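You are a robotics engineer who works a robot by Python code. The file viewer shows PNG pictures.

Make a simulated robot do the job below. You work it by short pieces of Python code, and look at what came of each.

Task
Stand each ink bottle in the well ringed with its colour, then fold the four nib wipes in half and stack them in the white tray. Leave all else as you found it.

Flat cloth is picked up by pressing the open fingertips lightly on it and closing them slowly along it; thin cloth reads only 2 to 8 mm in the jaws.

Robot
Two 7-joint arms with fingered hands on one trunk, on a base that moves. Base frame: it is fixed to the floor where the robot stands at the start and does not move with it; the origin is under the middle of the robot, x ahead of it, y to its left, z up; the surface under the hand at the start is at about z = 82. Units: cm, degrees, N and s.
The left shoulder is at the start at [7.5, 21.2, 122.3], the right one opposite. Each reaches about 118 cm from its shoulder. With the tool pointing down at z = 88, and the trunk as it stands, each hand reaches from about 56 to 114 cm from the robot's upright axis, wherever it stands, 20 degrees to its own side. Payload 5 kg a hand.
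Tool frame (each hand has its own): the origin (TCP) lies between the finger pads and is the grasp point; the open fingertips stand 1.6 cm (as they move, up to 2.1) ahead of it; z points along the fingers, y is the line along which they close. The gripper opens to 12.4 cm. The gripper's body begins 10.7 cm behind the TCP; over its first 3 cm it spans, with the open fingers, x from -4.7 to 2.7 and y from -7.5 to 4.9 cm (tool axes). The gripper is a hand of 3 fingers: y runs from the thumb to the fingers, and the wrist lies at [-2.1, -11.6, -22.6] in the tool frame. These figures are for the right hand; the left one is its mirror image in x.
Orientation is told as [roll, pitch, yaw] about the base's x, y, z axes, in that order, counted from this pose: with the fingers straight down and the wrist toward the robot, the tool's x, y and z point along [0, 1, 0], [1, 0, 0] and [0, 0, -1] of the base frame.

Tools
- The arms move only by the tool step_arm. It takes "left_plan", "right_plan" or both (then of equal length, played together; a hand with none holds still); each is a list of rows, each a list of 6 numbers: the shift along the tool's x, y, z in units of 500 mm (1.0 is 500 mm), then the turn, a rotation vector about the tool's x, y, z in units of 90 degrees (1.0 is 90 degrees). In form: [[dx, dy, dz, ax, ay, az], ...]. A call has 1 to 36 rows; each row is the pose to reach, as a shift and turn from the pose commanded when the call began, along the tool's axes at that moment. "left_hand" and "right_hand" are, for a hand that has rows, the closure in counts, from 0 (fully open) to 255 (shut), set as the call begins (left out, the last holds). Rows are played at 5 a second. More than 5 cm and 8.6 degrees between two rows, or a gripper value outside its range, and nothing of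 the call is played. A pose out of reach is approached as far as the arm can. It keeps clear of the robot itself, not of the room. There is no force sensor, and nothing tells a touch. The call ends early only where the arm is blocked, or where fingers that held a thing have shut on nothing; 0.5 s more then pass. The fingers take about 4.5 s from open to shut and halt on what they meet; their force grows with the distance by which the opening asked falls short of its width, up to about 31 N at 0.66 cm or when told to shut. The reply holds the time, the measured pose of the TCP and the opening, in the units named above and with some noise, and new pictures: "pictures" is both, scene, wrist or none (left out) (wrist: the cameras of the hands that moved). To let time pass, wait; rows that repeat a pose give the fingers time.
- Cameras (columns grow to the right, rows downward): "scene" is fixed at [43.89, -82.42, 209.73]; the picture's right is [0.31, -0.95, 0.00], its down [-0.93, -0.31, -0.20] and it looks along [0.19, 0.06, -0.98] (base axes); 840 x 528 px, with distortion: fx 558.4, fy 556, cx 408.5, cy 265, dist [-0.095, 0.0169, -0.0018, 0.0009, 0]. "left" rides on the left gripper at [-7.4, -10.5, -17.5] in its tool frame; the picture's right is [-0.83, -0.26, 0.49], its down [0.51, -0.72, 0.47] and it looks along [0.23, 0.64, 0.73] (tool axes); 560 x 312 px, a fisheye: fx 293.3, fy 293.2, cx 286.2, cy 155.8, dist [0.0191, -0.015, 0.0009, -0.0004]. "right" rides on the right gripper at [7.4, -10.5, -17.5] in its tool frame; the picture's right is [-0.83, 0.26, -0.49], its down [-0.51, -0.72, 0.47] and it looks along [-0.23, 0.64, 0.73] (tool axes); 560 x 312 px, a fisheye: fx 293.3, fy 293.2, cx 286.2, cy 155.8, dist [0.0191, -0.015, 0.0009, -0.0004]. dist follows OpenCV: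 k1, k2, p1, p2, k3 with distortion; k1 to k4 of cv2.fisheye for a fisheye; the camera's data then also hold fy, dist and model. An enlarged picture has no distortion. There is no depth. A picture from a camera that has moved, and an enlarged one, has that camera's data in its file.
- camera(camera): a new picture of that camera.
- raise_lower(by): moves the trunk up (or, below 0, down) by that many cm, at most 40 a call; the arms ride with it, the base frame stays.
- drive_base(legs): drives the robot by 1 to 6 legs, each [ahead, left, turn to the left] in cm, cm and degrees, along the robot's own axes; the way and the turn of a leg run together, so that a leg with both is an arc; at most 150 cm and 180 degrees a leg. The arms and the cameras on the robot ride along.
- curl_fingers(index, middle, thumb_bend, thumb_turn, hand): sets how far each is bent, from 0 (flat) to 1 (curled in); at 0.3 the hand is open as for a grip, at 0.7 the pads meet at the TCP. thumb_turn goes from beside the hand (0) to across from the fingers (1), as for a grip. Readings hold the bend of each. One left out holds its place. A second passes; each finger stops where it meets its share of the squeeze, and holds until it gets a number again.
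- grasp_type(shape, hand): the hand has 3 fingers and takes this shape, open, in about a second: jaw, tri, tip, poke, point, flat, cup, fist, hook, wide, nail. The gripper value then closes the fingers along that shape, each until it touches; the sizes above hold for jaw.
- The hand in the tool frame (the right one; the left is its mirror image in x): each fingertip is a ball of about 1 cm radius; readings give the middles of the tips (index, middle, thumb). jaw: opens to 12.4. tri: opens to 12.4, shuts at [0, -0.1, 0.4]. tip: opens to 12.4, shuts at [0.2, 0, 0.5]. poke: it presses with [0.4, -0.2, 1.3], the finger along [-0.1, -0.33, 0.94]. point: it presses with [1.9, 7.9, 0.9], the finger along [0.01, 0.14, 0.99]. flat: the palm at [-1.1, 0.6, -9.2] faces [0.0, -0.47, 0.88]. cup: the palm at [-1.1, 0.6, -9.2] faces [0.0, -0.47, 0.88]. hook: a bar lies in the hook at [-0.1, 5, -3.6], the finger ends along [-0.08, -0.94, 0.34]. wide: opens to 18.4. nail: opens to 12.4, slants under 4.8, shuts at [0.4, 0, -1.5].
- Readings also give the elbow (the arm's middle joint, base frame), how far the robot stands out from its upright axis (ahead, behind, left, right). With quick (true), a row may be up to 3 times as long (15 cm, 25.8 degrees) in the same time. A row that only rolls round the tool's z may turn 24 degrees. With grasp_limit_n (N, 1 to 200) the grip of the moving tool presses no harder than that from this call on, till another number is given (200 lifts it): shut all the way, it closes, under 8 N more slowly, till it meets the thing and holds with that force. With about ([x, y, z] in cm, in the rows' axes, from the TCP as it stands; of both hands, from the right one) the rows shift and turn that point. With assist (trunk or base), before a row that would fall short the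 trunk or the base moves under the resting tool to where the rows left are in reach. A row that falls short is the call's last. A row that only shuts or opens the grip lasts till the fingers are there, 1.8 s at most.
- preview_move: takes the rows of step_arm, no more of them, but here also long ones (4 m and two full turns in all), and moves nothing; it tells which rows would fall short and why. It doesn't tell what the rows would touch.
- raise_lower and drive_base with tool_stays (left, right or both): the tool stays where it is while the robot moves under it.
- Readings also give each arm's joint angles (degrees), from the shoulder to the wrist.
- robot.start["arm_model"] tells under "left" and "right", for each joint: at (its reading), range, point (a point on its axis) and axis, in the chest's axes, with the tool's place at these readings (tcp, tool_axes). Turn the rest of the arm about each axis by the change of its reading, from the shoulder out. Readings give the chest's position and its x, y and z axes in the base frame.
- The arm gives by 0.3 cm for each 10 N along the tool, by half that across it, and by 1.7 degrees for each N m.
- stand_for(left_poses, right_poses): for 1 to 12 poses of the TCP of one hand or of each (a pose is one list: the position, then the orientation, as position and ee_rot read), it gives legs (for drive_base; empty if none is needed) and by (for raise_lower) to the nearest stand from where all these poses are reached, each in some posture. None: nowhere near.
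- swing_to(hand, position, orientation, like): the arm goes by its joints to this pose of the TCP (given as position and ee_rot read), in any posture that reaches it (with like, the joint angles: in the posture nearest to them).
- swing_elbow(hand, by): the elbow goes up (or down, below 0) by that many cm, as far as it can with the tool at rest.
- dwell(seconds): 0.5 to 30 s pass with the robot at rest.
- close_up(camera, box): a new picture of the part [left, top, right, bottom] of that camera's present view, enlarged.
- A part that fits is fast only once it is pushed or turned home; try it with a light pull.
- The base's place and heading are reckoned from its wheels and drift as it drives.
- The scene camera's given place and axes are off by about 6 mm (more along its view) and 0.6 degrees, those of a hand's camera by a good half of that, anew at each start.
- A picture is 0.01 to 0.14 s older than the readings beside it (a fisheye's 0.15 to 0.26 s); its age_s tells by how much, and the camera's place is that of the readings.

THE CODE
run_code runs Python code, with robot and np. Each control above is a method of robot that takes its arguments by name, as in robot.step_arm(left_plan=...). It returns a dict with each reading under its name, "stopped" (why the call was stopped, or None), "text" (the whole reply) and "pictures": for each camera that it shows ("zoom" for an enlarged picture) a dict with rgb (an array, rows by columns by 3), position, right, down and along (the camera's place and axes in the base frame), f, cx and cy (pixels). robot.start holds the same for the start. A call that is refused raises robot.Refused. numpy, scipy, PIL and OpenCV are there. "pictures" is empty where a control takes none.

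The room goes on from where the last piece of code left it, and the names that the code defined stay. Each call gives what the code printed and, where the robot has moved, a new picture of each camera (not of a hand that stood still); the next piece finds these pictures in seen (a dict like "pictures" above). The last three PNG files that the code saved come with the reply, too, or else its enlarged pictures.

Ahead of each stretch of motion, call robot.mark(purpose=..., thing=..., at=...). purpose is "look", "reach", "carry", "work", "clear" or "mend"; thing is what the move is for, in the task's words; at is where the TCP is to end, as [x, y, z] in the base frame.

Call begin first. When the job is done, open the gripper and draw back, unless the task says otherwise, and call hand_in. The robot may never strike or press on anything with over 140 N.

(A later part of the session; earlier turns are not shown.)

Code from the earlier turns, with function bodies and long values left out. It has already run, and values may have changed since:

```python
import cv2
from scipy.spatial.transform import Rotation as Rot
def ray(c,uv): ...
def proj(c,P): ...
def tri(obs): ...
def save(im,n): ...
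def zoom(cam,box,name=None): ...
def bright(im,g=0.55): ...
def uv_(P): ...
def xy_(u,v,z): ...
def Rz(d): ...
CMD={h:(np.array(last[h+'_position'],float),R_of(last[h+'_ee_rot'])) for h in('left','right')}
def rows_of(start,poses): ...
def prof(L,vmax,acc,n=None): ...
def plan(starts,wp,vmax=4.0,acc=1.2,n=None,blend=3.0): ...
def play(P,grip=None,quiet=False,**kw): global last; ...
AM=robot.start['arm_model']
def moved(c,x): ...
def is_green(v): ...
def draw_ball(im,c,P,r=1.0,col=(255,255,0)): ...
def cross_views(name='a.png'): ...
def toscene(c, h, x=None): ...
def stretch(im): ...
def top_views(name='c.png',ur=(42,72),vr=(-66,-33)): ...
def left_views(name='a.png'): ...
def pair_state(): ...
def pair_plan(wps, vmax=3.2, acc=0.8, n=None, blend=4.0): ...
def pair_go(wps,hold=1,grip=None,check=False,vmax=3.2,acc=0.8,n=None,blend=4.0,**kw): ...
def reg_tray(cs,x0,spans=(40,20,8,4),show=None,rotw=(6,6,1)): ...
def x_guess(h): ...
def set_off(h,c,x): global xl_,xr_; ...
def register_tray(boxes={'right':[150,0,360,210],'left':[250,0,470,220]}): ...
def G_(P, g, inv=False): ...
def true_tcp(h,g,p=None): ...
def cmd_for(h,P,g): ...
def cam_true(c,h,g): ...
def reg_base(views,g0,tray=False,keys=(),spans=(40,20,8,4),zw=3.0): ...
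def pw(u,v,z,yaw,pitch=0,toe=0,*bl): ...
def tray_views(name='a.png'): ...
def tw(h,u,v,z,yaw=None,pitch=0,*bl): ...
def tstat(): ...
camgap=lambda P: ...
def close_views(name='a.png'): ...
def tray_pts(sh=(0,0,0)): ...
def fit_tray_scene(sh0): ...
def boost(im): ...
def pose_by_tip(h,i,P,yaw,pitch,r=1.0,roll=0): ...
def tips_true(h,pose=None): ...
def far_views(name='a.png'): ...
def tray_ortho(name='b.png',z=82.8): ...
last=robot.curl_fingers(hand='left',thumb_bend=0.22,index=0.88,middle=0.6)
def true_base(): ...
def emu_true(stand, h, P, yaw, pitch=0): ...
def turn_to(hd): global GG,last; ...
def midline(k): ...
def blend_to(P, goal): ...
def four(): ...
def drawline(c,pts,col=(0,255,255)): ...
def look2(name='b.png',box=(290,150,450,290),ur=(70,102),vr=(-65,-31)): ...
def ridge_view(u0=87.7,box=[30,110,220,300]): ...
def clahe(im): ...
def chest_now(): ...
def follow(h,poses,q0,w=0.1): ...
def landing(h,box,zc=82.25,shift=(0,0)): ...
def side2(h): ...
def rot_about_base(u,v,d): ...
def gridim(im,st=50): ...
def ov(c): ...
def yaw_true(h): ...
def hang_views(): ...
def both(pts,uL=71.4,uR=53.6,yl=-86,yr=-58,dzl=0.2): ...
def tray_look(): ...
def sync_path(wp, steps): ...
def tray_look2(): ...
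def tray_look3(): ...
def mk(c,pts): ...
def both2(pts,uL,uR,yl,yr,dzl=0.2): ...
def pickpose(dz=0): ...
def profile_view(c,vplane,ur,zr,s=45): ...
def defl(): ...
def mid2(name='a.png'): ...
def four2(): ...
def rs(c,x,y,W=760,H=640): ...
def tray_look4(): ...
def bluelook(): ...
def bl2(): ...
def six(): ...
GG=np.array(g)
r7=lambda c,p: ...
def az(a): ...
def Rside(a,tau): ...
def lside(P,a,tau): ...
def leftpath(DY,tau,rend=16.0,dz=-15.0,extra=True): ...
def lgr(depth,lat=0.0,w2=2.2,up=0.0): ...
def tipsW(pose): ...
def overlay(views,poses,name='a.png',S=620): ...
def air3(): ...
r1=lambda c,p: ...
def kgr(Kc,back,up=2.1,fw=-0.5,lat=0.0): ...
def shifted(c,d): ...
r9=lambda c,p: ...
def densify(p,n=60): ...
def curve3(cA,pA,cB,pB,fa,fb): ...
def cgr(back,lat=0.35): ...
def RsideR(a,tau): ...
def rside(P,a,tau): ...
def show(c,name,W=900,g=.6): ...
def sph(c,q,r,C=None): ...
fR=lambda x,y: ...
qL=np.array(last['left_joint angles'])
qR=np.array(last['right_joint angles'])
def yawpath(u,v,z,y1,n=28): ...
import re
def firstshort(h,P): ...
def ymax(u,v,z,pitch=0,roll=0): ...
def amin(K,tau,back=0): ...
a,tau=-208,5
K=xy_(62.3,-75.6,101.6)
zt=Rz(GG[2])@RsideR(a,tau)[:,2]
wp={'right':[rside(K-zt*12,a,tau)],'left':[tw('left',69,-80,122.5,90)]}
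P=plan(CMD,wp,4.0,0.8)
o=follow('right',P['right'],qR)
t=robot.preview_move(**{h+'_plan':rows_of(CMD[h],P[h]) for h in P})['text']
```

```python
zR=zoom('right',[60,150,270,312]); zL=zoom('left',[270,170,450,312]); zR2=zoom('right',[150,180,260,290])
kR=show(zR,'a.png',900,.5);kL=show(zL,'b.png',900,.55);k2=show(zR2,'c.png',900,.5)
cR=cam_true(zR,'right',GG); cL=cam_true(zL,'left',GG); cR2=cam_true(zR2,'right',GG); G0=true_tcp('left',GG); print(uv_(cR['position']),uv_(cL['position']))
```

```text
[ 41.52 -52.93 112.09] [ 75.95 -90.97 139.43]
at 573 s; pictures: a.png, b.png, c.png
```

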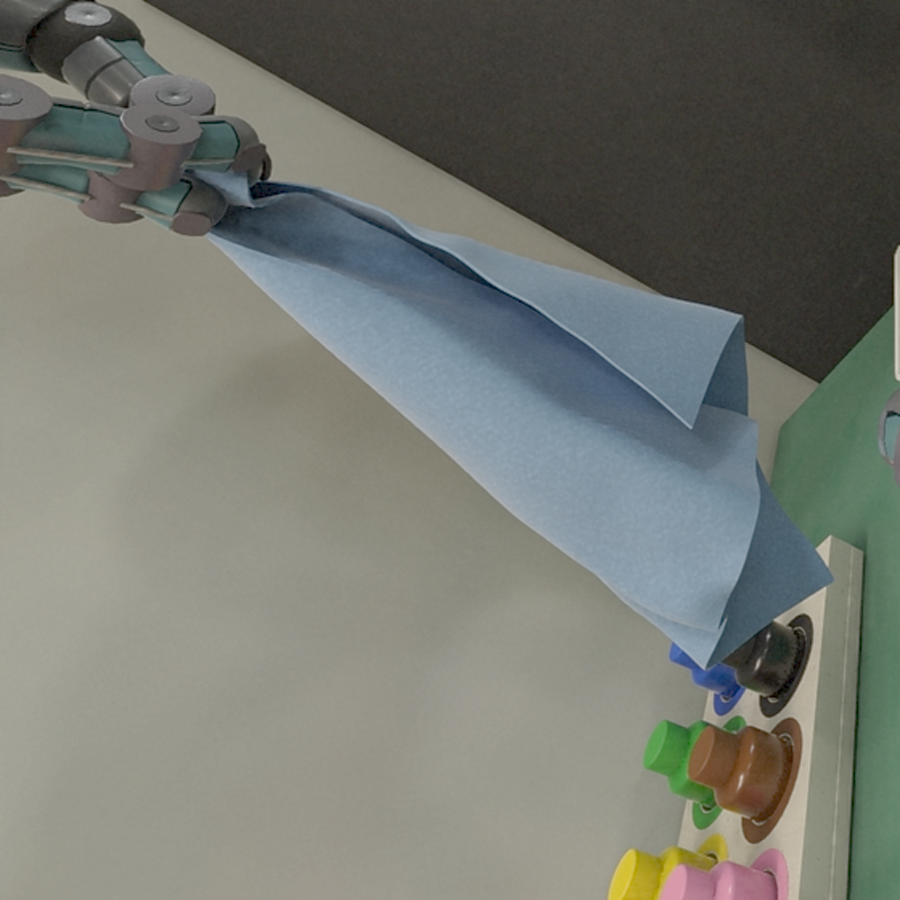

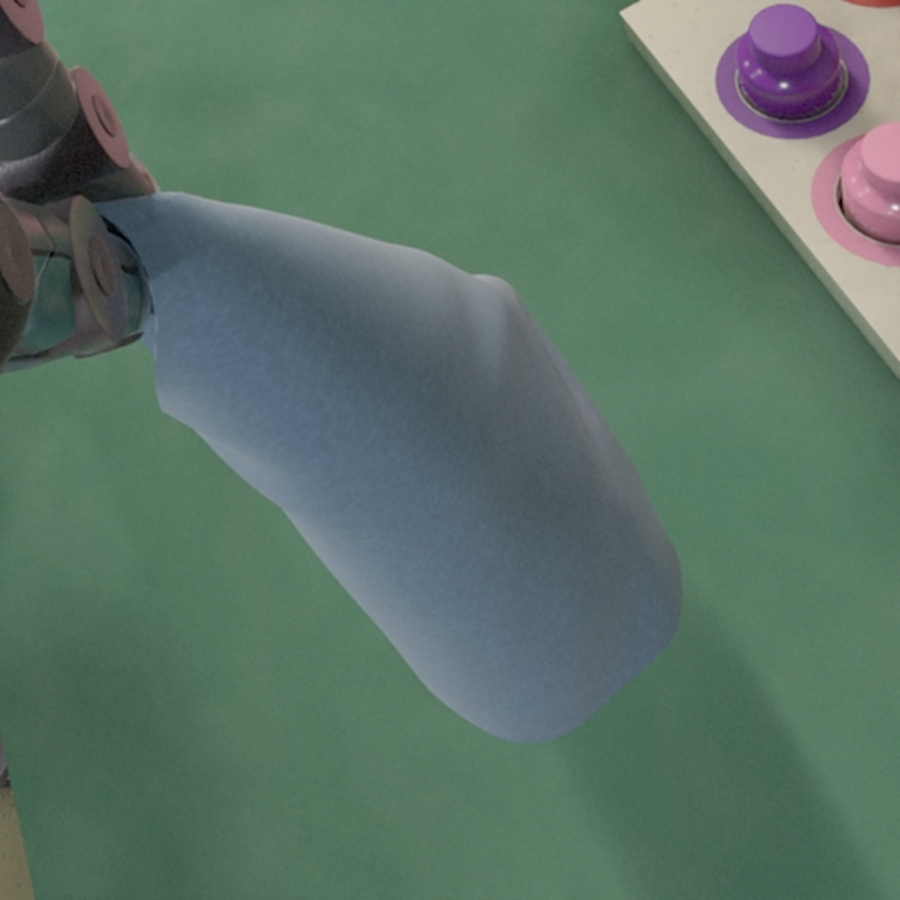

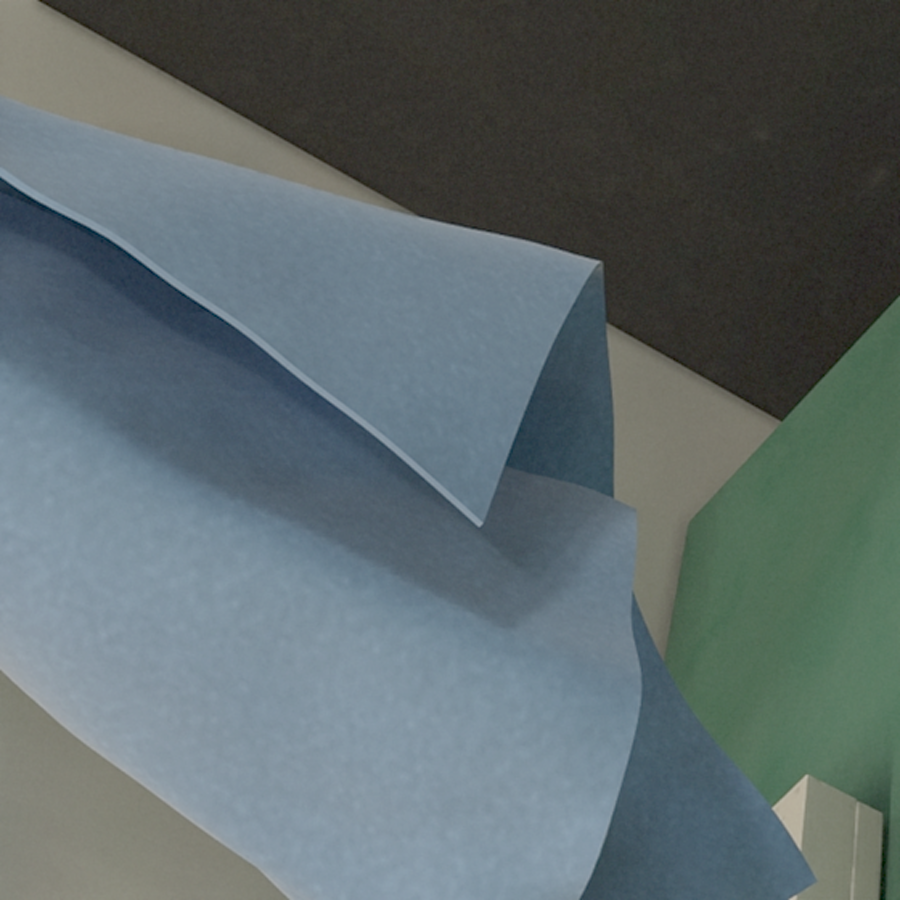

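```python
f9=lambda c,q:rs(c,q[0],q[1],900,900)
X,e=tri([(cR,f9(cR,(693,428))),(cL,f9(cL,(160,408)))]); print('K?',uv_(X),e,np.linalg.norm(X-G0))
X,e=tri([(cR,f9(cR,(742,315))),(cL,f9(cL,(160,408)))]); print('fold?',uv_(X),e,np.linalg.norm(X-G0))
for nm,q in [('K',(693,428)),('fold',(742,315)),('M',(757,420)),('D',(832,579)),('bump',(707,668)),('Mlow',(750,540))]:
    print(nm,[sph(cR,f9(cR,q),r) for r in(19,20,21,22,23)] if nm!='D' else [sph(cR,f9(cR,q),r) for r in(29,30,31,32)])
for q in [(160,408),(190,427),(280,505),(430,688)]:
    print('L',q,[sph(cL,f9(cL,q),r)[1] for r in(19,20,21,22,23)])
# epipolar lines of the right-camera points drawn in the left view
im=cv2.resize(bright(zL['rgb'],.55),(900,900))
for nm,q,col in [('K',(693,428),(255,0,0)),('fold',(742,315),(255,255,0)),('M',(757,420),(0,255,0)),('D',(832,579),(255,0,255)),('b',(707,668),(0,255,255))]:
    d=ray(cR,f9(cR,q))[0]
    for t in np.arange(24,50,1.):
        p=proj(cL,cR['position']+d*t)*900/560; cv2.circle(im,(int(p[0]),int(p[1])),2,col,-1)
        if t%4==0: cv2.putText(im,str(int(t)),(int(p[0])+3,int(p[1])),0,.4,col,1)
save(im,'a.png')
```

```text
K? [ 63.45 -75.63 104.53] [0.61, 0.61] 19.346080460525158
fold? [ 62.06 -77.13 105.  ] [1.43, 1.43] 19.075174257977544
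K [None, [array([ 61.7, -73. , 105.3]), array([ 69.7, -81. , 102.6])], [array([ 59.7, -71.1, 105.9]), array([ 71.7, -83. , 101.9])], [array([ 58.2, -69.6, 106.5]), array([ 73.2, -84.5, 101.4])], [array([ 56.9, -68.3, 106.9]), array([ 74.5, -85.8, 101. ])]]
fold [None, [array([ 59.1, -75.7, 105.7]), array([ 65.8, -84.3, 103.3])], [array([ 57.4, -73.4, 106.3]), array([ 67.6, -86.6, 102.6])], [array([ 56. , -71.7, 106.8]), array([ 68.9, -88.3, 102.1])], [array([ 54.9, -70.2, 107.2]), array([ 70. , -89.8, 101.7])]]
M [None, None, None, [array([ 59.6, -72.4, 104.1]), array([ 67.7, -81.1, 100.6])], [array([ 57.7, -70.3, 105. ]), array([ 69.6, -83.1,  99.8])]]
D [[array([ 53.5, -63.2, 104.8]), array([ 71.6, -78.7,  93.7])], [array([ 52. , -61.9, 105.7]), array([ 73. , -79.9,  92.8])], [array([ 50.7, -60.8, 106.4]), array([ 74.3, -81. ,  92. ])], [array([ 49.5, -59.8, 107.2]), array([ 75.5, -82.1,  91.3])]]
bump [None, None, None, None, None]
Mlow [None, None, None, None, [array([ 63.4, -71.7, 101.8]), array([ 66.5, -74.4, 100.4])]]
L (160, 408) [array([ 63.1, -76.2, 104.9]), array([ 62.8, -75.8, 104. ]), array([ 62.5, -75.5, 103.1]), array([ 62.2, -75.1, 102.2]), array([ 61.8, -74.7, 101.3])]
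L (190, 427) [array([ 63.8, -77.1, 104.5]), array([ 63.5, -76.7, 103.6]), array([ 63.1, -76.3, 102.7]), array([ 62.8, -76. , 101.8]), array([ 62.5, -75.6, 100.9])]
L (280, 505) [array([ 65.4, -80.1, 103.9]), array([ 65.1, -79.8, 102.9]), array([ 64.9, -79.6, 101.9]), array([ 64.6, -79.3, 101. ]), array([ 64.3, -79. , 100. ])]
L (430, 688) [array([ 67.6, -86. , 104.5]), array([ 67.4, -85.9, 103.5]), array([ 67.1, -85.7, 102.4]), array([ 66.9, -85.6, 101.3]), array([ 66.6, -85.4, 100.3])]
at 573 s; pictures: a.png
```

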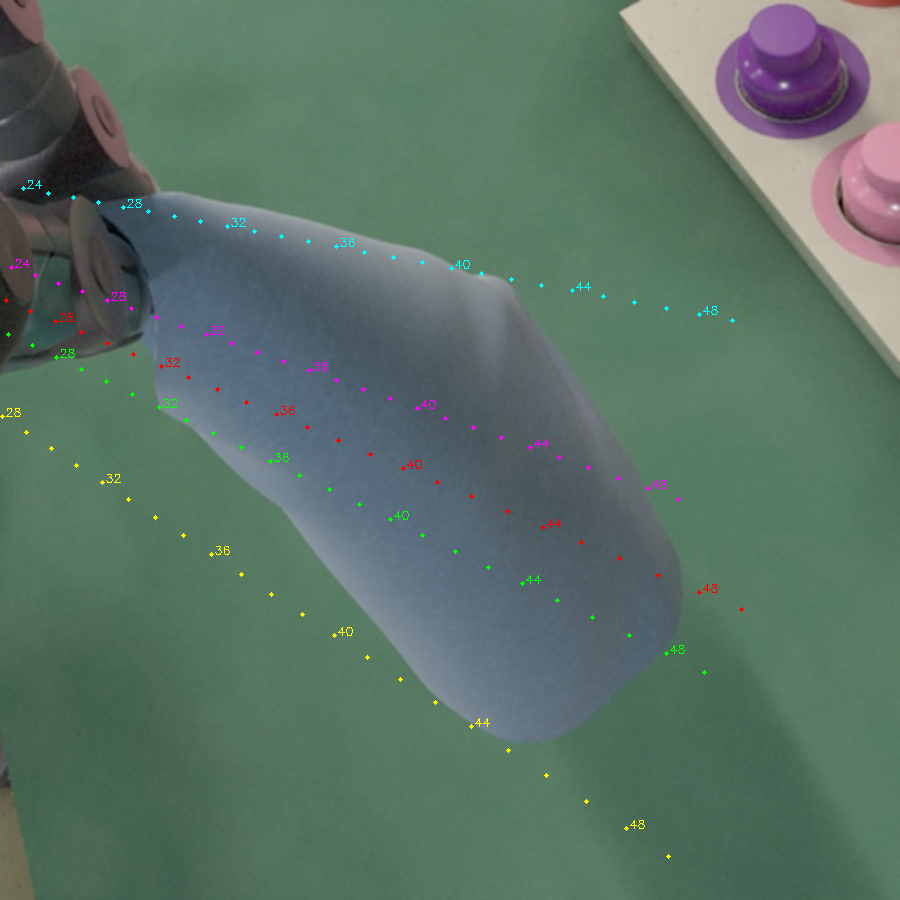

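```python
ch=(np.array(last['chest position']),np.array(last['chest axes']).T)
qL=np.array(last['left_joint angles']); qR=np.array(last['right_joint angles'])
for (du,dv) in [(0,0),(0,-8),(-3,-14)]:
  for a in(-222,-230,-238,-246):
    for tau in (0,):
        K=xy_(64.5+du,-76.5+dv,104.5); zt=Rz(GG[2])@RsideR(a,tau)[:,2]
        P=plan(CMD,{'right':[rside(K-zt*8.5,a,tau),rside(K,a,tau)]},3.0,1.0)
        o=follow('right',P['right'],qR); k,t=firstshort('right',P['right'])
        print((du,dv),a,tau,len(o),'short',k,'err',round(max(x[1] for x in o),2),o[-1][0].round(0),'elbow',uv_(o[-1][2][3]).round(0),'wrist',uv_(o[-1][2][5]).round(0))
```

```text
(0, 0) -222 0 10 short None err 0.01 [  66.  -23.  -71.   79.  -66. -109.  159.] elbow [ 22. -72.  90.] wrist [ 58. -51. 102.]
(0, 0) -230 0 11 short 6 err 5.26 [  69.  -23.  -72.   72.  -66. -115.  161.] elbow [ 23. -74.  91.] wrist [ 61. -53.  99.]
(0, 0) -238 0 12 short 6 err 12.22 [  66.  -23.  -66.   65.  -74. -115.  161.] elbow [ 22. -73.  90.] wrist [ 64. -58.  95.]
(0, 0) -246 0 14 short 6 err 19.15 [  65.  -23.  -60.   58.  -81. -115.  162.] elbow [ 22. -73.  90.] wrist [ 65. -63.  91.]
(0, -8) -222 0 11 short None err 0.0 [  69.  -17.  -68.   81.  -61. -106.  160.] elbow [ 21. -78.  90.] wrist [ 59. -59. 102.]
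(0, -8) -230 0 12 short None err 0.01 [  68.  -22.  -65.   74.  -68. -109.  160.] elbow [ 22. -74.  91.] wrist [ 62. -57. 102.]
(0, -8) -238 0 13 short 8 err 5.28 [  71.  -23.  -65.   66.  -67. -115.  163.] elbow [ 24. -75.  93.] wrist [ 65. -60. 100.]
(0, -8) -246 0 14 short 7 err 12.6 [  71.  -23.  -59.   58.  -74. -115.  164.] elbow [ 24. -75.  93.] wrist [ 67. -66.  96.]
(-3, -14) -222 0 12 short None err 0.0 [  70.  -10.  -66.   87.  -59. -104.  159.] elbow [ 17. -83.  89.] wrist [ 56. -65. 102.]
(-3, -14) -230 0 13 short None err 0.01 [  69.  -15.  -64.   81.  -64. -109.  159.] elbow [ 20. -80.  90.] wrist [ 59. -64. 102.]
(-3, -14) -238 0 14 short None err 0.01 [  67.  -21.  -58.   73.  -73. -110.  159.] elbow [ 22. -75.  90.] wrist [ 63. -63. 102.]
(-3, -14) -246 0 15 short 9 err 4.8 [  70.  -23.  -57.   65.  -74. -115.  162.] elbow [ 23. -75.  92.] wrist [ 66. -65. 101.]
at 573 s; pictures: scene
```

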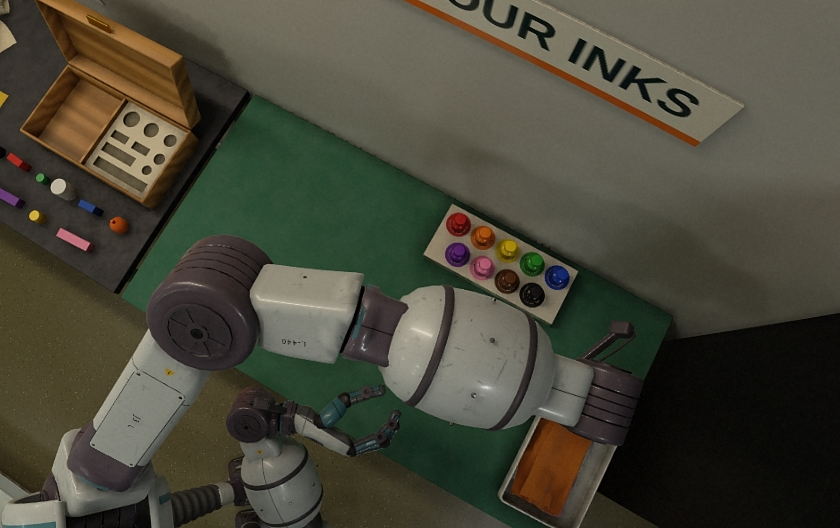

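```python
viewA=(dict(cR),dict(cR2),dict(cL),G0.copy())
a,tau=-236,0
K=xy_(58.5,-90.5,104); zt=Rz(GG[2])@RsideR(a,tau)[:,2]
wp={'right':[rside(K-zt*8.5,a,tau)],'left':[tw('left',63,-94,122,90)]}
P=plan(CMD,wp,2.6,0.5)
for h in P: P[h]=P[h]+[P[h][-1]]*3
print(len(P['right']),'min dist right tcp to axis',min(np.linalg.norm((a_[0]-b_[0])[:2]) for a_,b_ in zip(P['left'],P['right'])))
t=robot.preview_move(**{h+'_plan':rows_of(CMD[h],P[h]) for h in P})['text']; print(t[:300])
if 'fall short' not in t:
    robot.mark(purpose='reach',thing='blue nib wipe (second corner)',at=[float(x) for x in P['right'][-1][0]])
    r=play(P)
    tstat()
```

```text
17 min dist right tcp to axis 14.023014093118194
every row is in reach
left fingertips at the last pose, as now bent (base frame): [[48.8, -102.6, 121.1], [46.4, -103.1, 121.4], [47.8, -104.0, 121.3]]
right fingertips at the last pose, as now bent (base frame): [[38.7, -92.5, 104.7], [38.8, -92.5, 102.2], [43.5, -90.2, 103.8]]
right uv [ 57.73 -81.35 103.72] rot [90.0, 0.2, -155.0] w 3.11 q [59.4, -16.7, -65.4, 89.7, -78.6, -115.1, 151.4] elb [ 16.55 -73.79  85.29] tips [[0.87, 2.54, 0.44], [-1.64, 2.53, 0.53], [0.06, -2.73, 0.45]]
left uv [ 66.98 -91.81 121.66] rot [-0.1, -0.2, 80.8] w 0.0 q [156.1, 13.1, -141.4, 62.3, 133.3, -115.3, 165.5] elb [ 51.49 -61.76 149.7 ] tips [[-0.81, 0.54, 0.63], [1.51, -0.23, 0.27], [-0.02, -0.95, 0.39]]
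t 576.2 stopped None base [-10.58, -46.14, -59.7] chest [-7.79, -50.68, 123.79]
left true [ 62.97 -93.98 122.01] meas-cmd [-0.03  0.02  0.01]
right true [ 53.75 -83.48 103.98] meas-cmd [ 0.   -0.03 -0.02]
at 576 s; pictures: scene, right, left
```

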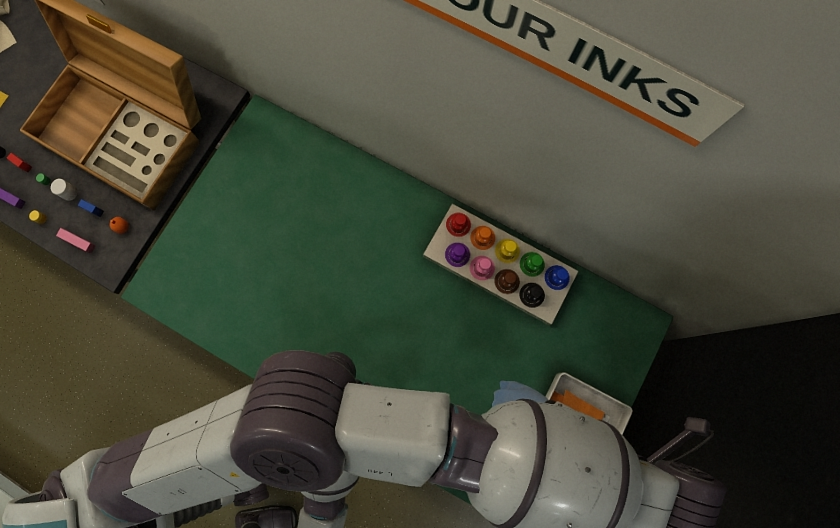

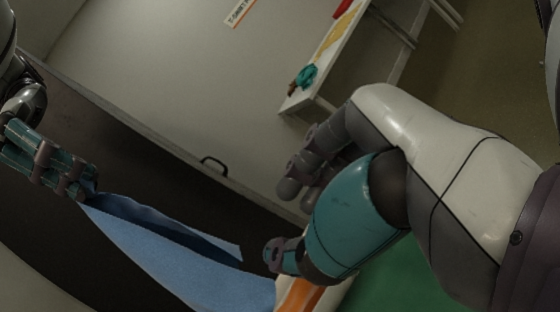

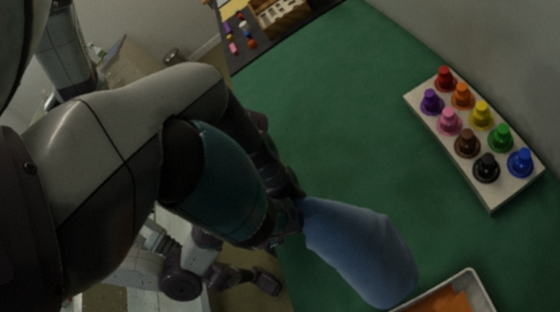

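```python
zB=zoom('right',[70,160,290,312]); zB2=zoom('right',[170,200,290,312])
show(zB,'a.png',900,.45); show(zB2,'b.png',900,.45)
cB=cam_true(zB,'right',GG); cB2=cam_true(zB2,'right',GG); G1=true_tcp('left',GG)
cA,cA2,cAL=[shifted(c,G1-viewA[3]) for c in viewA[:3]]
```

```text
at 576 s; pictures: a.png, b.png
```

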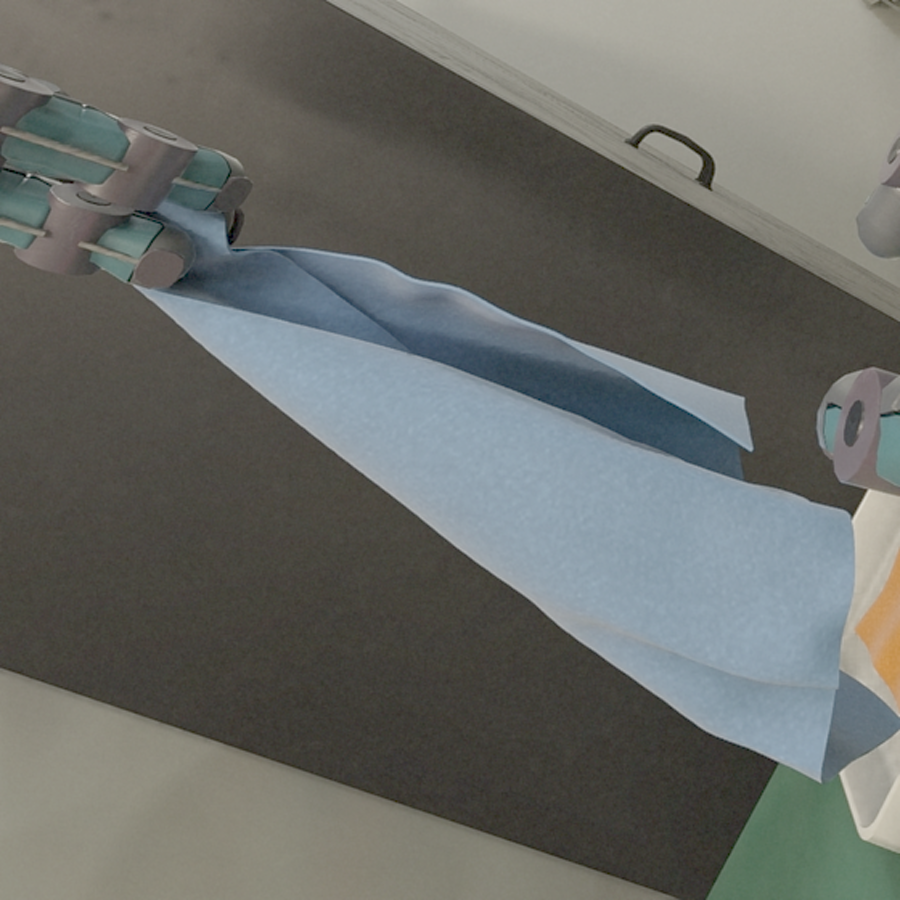

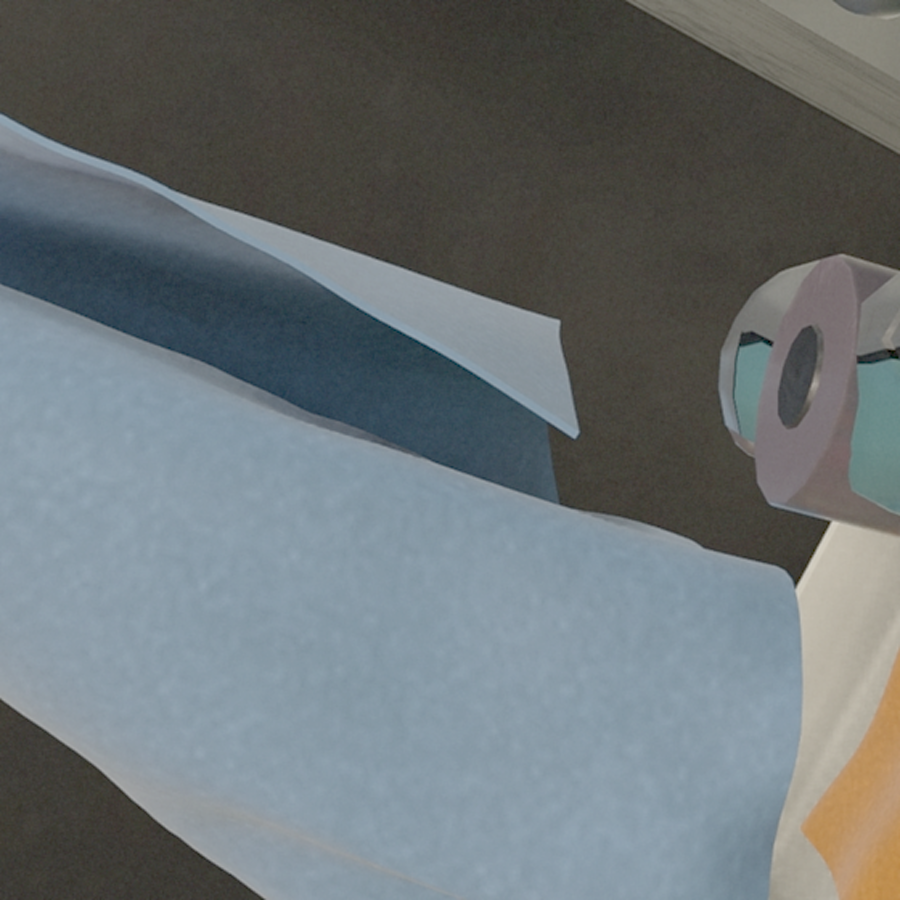

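```python
Kp,e=tri([(cA2,f9(cA2,(482,526))),(cB2,f9(cB2,(578,437)))]); print('K',uv_(Kp),e,np.linalg.norm(Kp-G1))
edgeA=[(482,526),(380,437),(240,330),(110,238),(0,175)]
edgeB=[(540,412),(500,386),(440,350),(360,305),(280,257),(180,197),(90,160)]
print(curve3(cA2,np.array(edgeA,float),cB2,edgeB,f9,f9))
lowA=[(482,526),(505,465),(530,400),(560,335),(600,264),(607,330),(613,420),(614,495)]
lowB=[(574,410),(568,375),(562,340),(559,320)]
print('low',curve3(cA2,np.array(lowA[:5],float),cB2,lowB,f9,f9))
print('low back',curve3(cA2,np.array(lowA[4:],float),cB2,[(548,430),(552,465),(557,500)],f9,f9))
MA=[(636,510),(634,560),(633,620),(641,680),(630,760),(605,840),(582,898)]
print('M low',curve3(cA2,np.array(MA,float),cB2,[(790,573),(800,620),(801,690),(795,750),(780,810),(770,890)],f9,f9))
X,e=tri([(cA,f9(cA,(707,668))),(cB,f9(cB,(822,782)))]);print('bump',uv_(X),e)
```

```text
K [ 60.52 -91.76 103.2 ] [0.04, 0.04] 19.097979102547374
[[ 60.49 -91.97 103.92   0.01]
 [ 60.46 -92.16 104.62   0.01]
 [ 60.45 -92.46 105.64   0.  ]
 [ 60.46 -92.8  107.03   0.01]
 [ 60.41 -93.06 108.43   0.01]
 [ 60.32 -93.3  110.18   0.01]
 [ 60.49 -93.61 111.6    0.01]]
low [[ 60.6  -93.23 103.08   0.  ]
 [ 60.58 -94.87 103.     0.  ]
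 [ 60.87 -97.92 102.58   0.  ]
 [ 60.99 -99.66 102.33   0.04]]
low back [[  63.49 -101.56  100.94    0.  ]
 [  64.08 -101.57  100.5     0.01]
 [  64.61 -101.4   100.08    0.  ]]
M low [[ 60.5  -90.15  99.81   0.  ]
 [ 60.84 -89.52  99.6    0.  ]
 [ 61.51 -88.92  99.35   0.  ]
 [ 62.17 -88.6   99.14   0.  ]
 [ 63.07 -88.79  98.81   0.  ]
 [ 64.37 -89.39  98.18   0.11]]
bump [ 67.14 -87.93  97.46] [0.02, 0.02]
at 576 s; pictures: none, as the robot has not moved
```

```python
RR=CMD['right'][1]; Rt_=Rz(GG[2])@RR; thb=np.array(last['right_fingertips'][2]); print(thb)
def byT(u,v,z,*bl): return (cmd_for('right',xy_(u,v,z)-Rt_@thb,GG),RR,*bl)
wp={'right':[byT(59.9,-88.0,109.3,2.5),byT(61.35,-93.0,109.4,1),byT(61.6,-94.7,109.3)]}
P=plan(CMD,wp,1.4,0.35)
P['right']+= [P['right'][-1]]*2
k,t=firstshort('right',P['right']); print(len(P['right']),k)
if k is None:
    robot.mark(purpose='reach',thing='blue nib wipe (second corner)',at=[float(x) for x in P['right'][-1][0]])
    r=play(P); tstat()
    zC=zoom('right',[160,150,330,312]); show(zC,'a.png',900,.45); cC=cam_true(zC,'right',GG)
    zCL=zoom('left',[240,170,420,312]); show(zCL,'b.png',900,.5)
```

```text
[ 0.06 -2.73  0.45]
17 None
right uv [ 63.56 -93.53 108.98] rot [90.0, 0.1, -155.0] w 3.11 q [76.6, -11.5, -64.0, 82.8, -59.0, -114.9, 156.6] elb [ 20.7  -84.91  93.41] tips [[0.87, 2.54, 0.44], [-1.64, 2.53, 0.53], [0.06, -2.73, 0.45]]
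t 579.8 stopped None base [-10.57, -46.14, -59.7] chest [-7.79, -50.67, 123.79]
left true [ 62.98 -93.97 122.02] meas-cmd [-0.01  0.03  0.02]
right true [ 59.13 -95.87 109.24] meas-cmd [ 0.04 -0.02  0.  ]
at 580 s; pictures: scene, right, a.png, b.png
```

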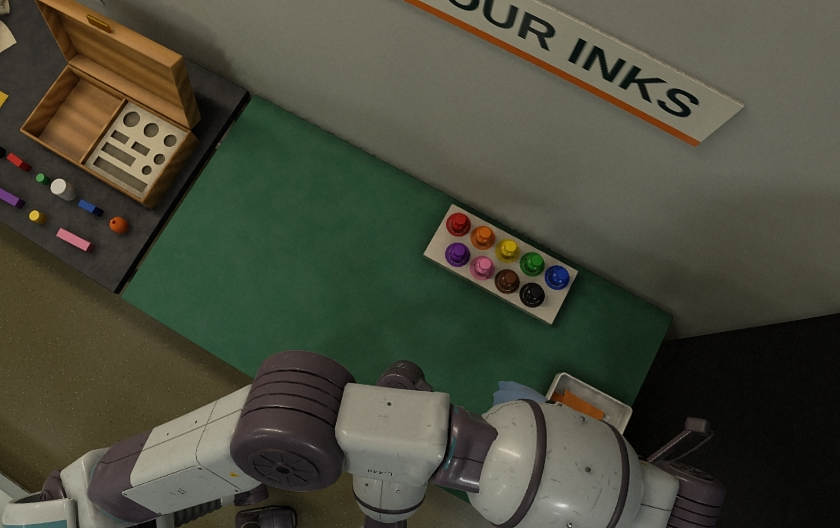

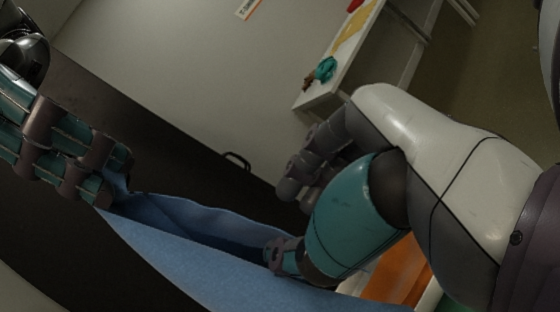

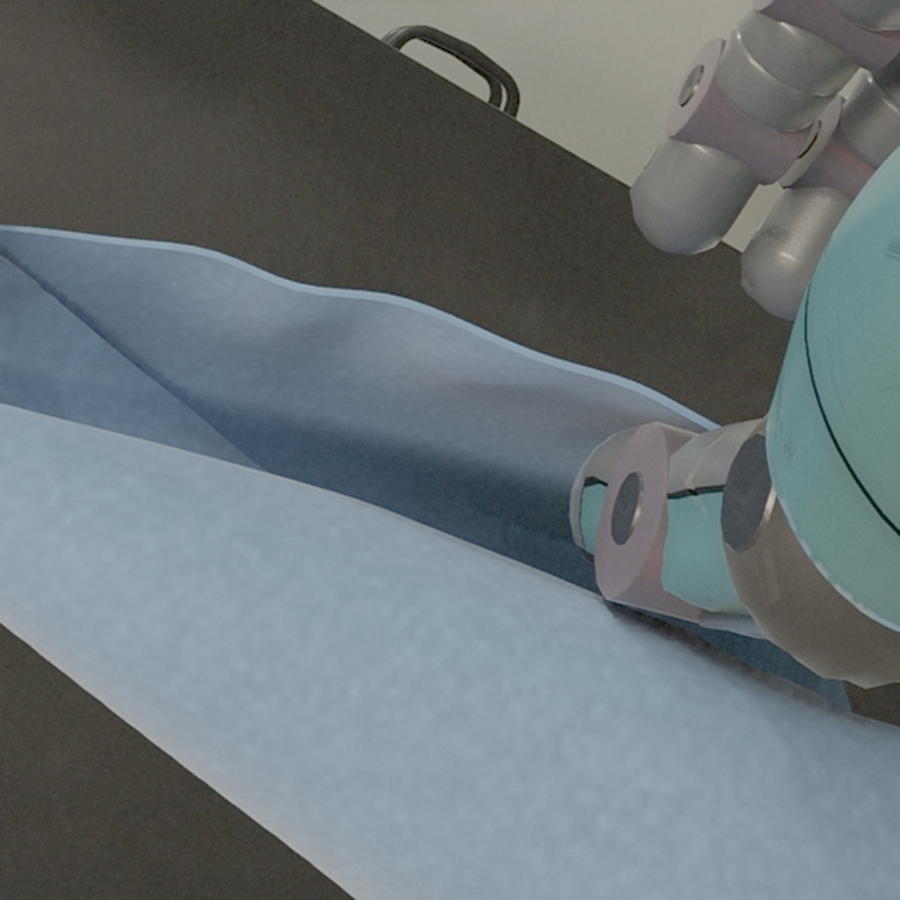

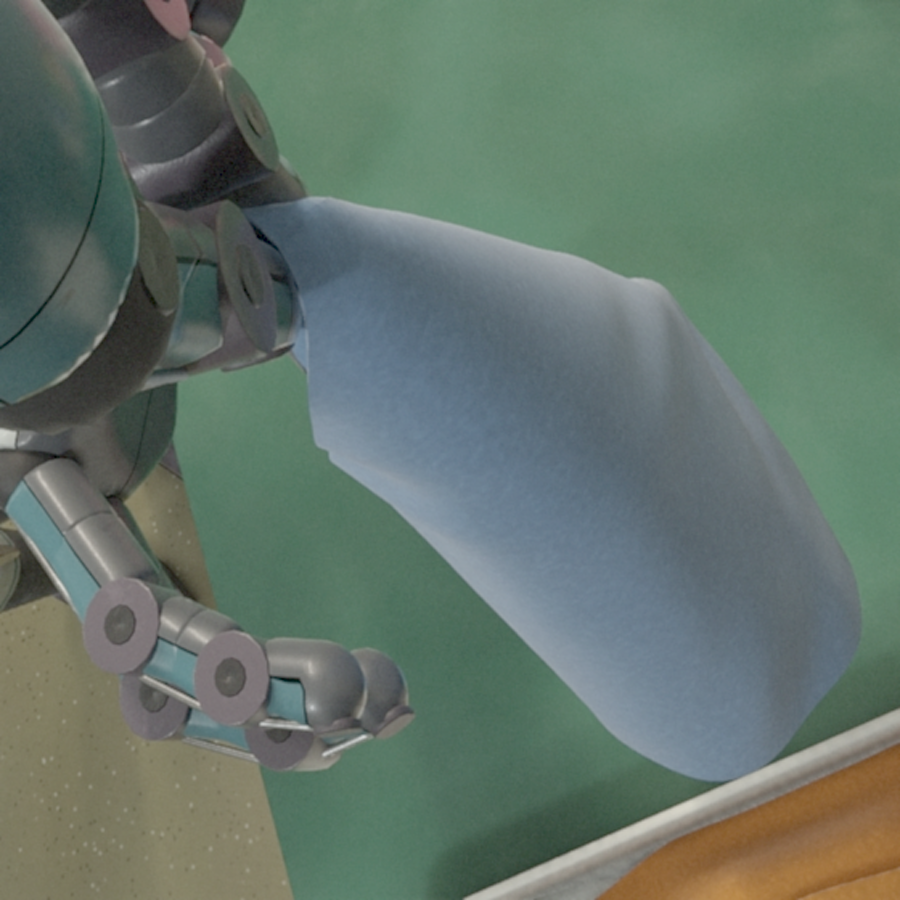

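```python
P=plan(CMD,{'right':[byT(61.5,-94.0,105.15)]},1.0,0.3)
P['right']+= [P['right'][-1]]*2
k,t=firstshort('right',P['right']); print(len(P['right']),k)
if k is None:
    robot.mark(purpose='reach',thing='blue nib wipe (second corner)',at=[float(x) for x in P['right'][-1][0]])
    r=play(P); tstat()
    zC=zoom('right',[190,180,350,312]); cC=cam_true(zC,'right',GG)
    zCL=zoom('left',[260,200,380,312]); cCL=cam_true(zCL,'left',GG)
    E=[xy_(*p) for p in [(60.5,-99.6,102.3),(60.6,-94.9,103),(60.52,-91.76,103.2),(60.45,-92.46,105.64),(60.41,-93.06,108.43),(60.32,-93.3,110.18)]]
    for c,nm in((cC,'a.png'),(cCL,'b.png')):
        im=cv2.resize(bright(c['rgb'],.45),(900,900),interpolation=cv2.INTER_CUBIC)
        for p in proj(c,np.array(E))*900/560: cv2.circle(im,(int(p[0]),int(p[1])),4,(255,0,0),-1)
        p=proj(c,true_tcp('right',GG)+Rt_@thb)*900/560; cv2.circle(im,(int(p[0]),int(p[1])),5,(255,255,0),-1)
        save(im,nm)
```

```text
10 None
right uv [ 63.47 -92.87 104.86] rot [90.0, 0.1, -154.9] w 3.11 q [74.2, -11.2, -65.8, 80.9, -59.1, -114.7, 160.5] elb [ 19.71 -84.08  91.91] tips [[0.87, 2.54, 0.44], [-1.64, 2.53, 0.53], [0.06, -2.73, 0.45]]
t 582.7 stopped None base [-10.57, -46.14, -59.7] chest [-7.79, -50.66, 123.82]
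left true [ 62.97 -93.97 122.02] meas-cmd [-0.02  0.03  0.02]
right true [ 59.06 -95.21 105.12] meas-cmd [ 0.07 -0.07  0.03]
at 583 s; pictures: scene, right, a.png, b.png
```

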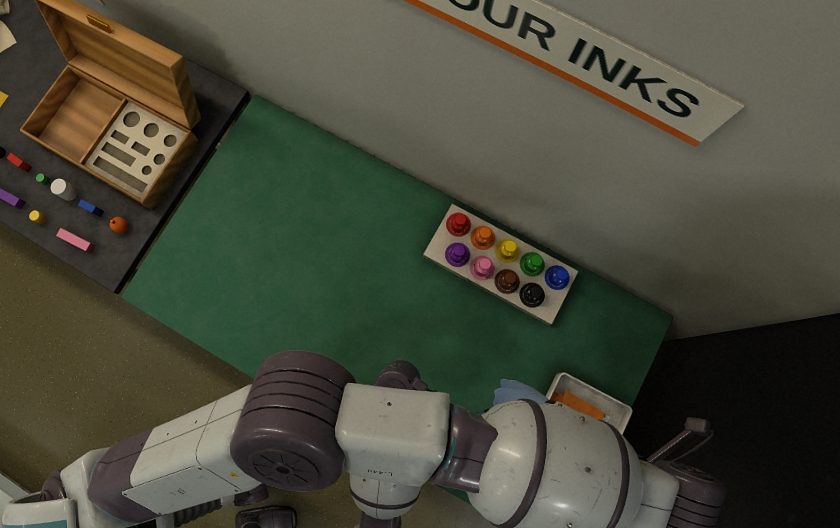

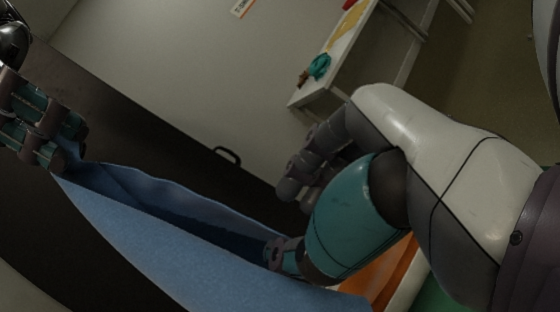

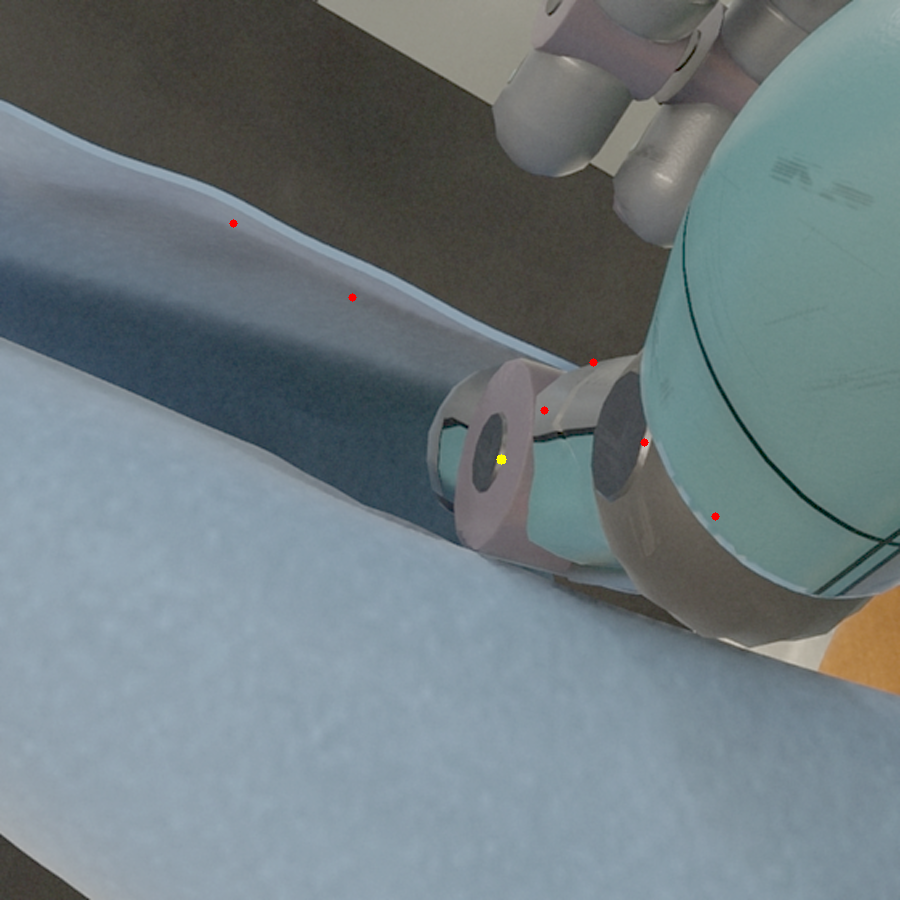

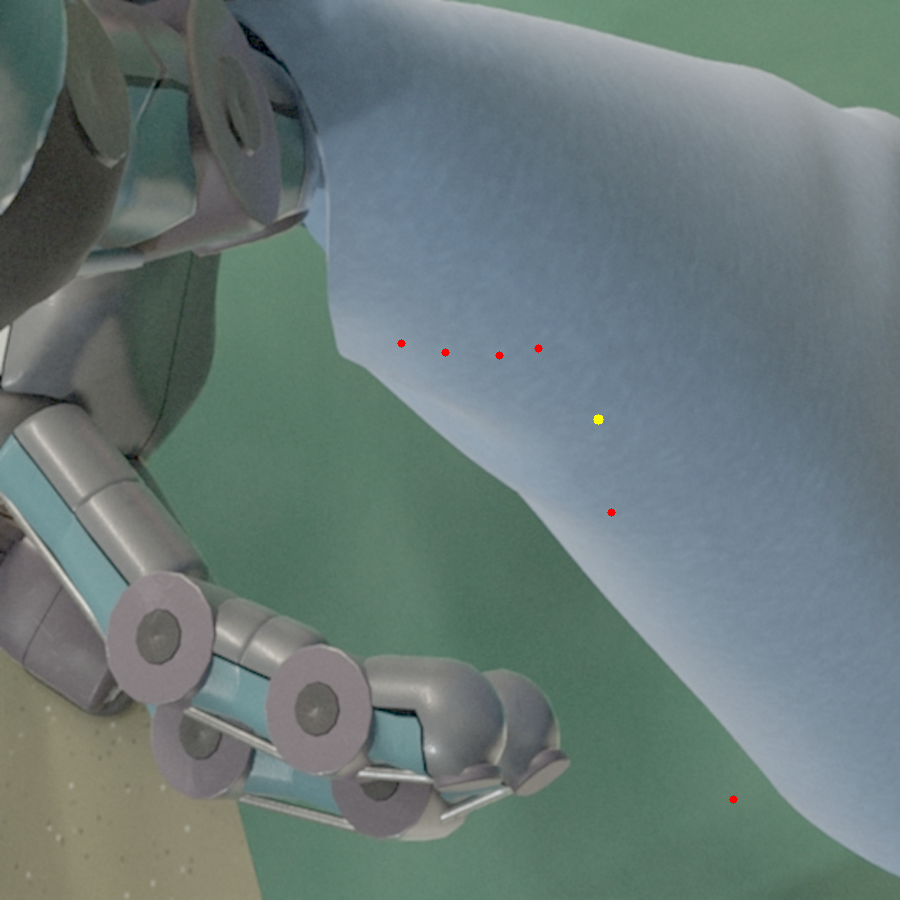

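```python
p0,R0=CMD['right']; p1=p0+R0@np.array([0,-1.2,0.1])
P={'right':[(p0+(p1-p0)*t,R0) for t in(0.15,0.35,0.55,0.75,0.92,1,1,1,1,1)]}
robot.mark(purpose='reach',thing='blue nib wipe (second corner)',at=[float(x) for x in p1])
r=play(P,{'right':255},grasp_limit_n=18); tstat()
zC=zoom('right',[190,150,350,312]); show(zC,'a.png',900,.45)
zCL=zoom('left',[260,200,380,312]); show(zCL,'b.png',900,.45)
```

```text
right uv [ 64.47 -92.19 104.82] rot [90.0, 0.1, -154.9] w 0.0 q [75.0, -12.4, -66.4, 78.8, -58.3, -115.0, 161.5] elb [ 20.62 -83.59  92.6 ] tips [[0.85, 0.47, 0.5], [-1.46, 0.41, 0.41], [-0.11, -1.11, 0.42]]
t 584.8 stopped None base [-10.58, -46.14, -59.7] chest [-7.79, -50.66, 123.83]
left true [ 62.97 -93.97 122.02] meas-cmd [-0.02  0.03  0.02]
right true [ 60.1  -94.57 105.08] meas-cmd [ 0.06 -0.01 -0.01]
at 585 s; pictures: scene, right, a.png, b.png
```

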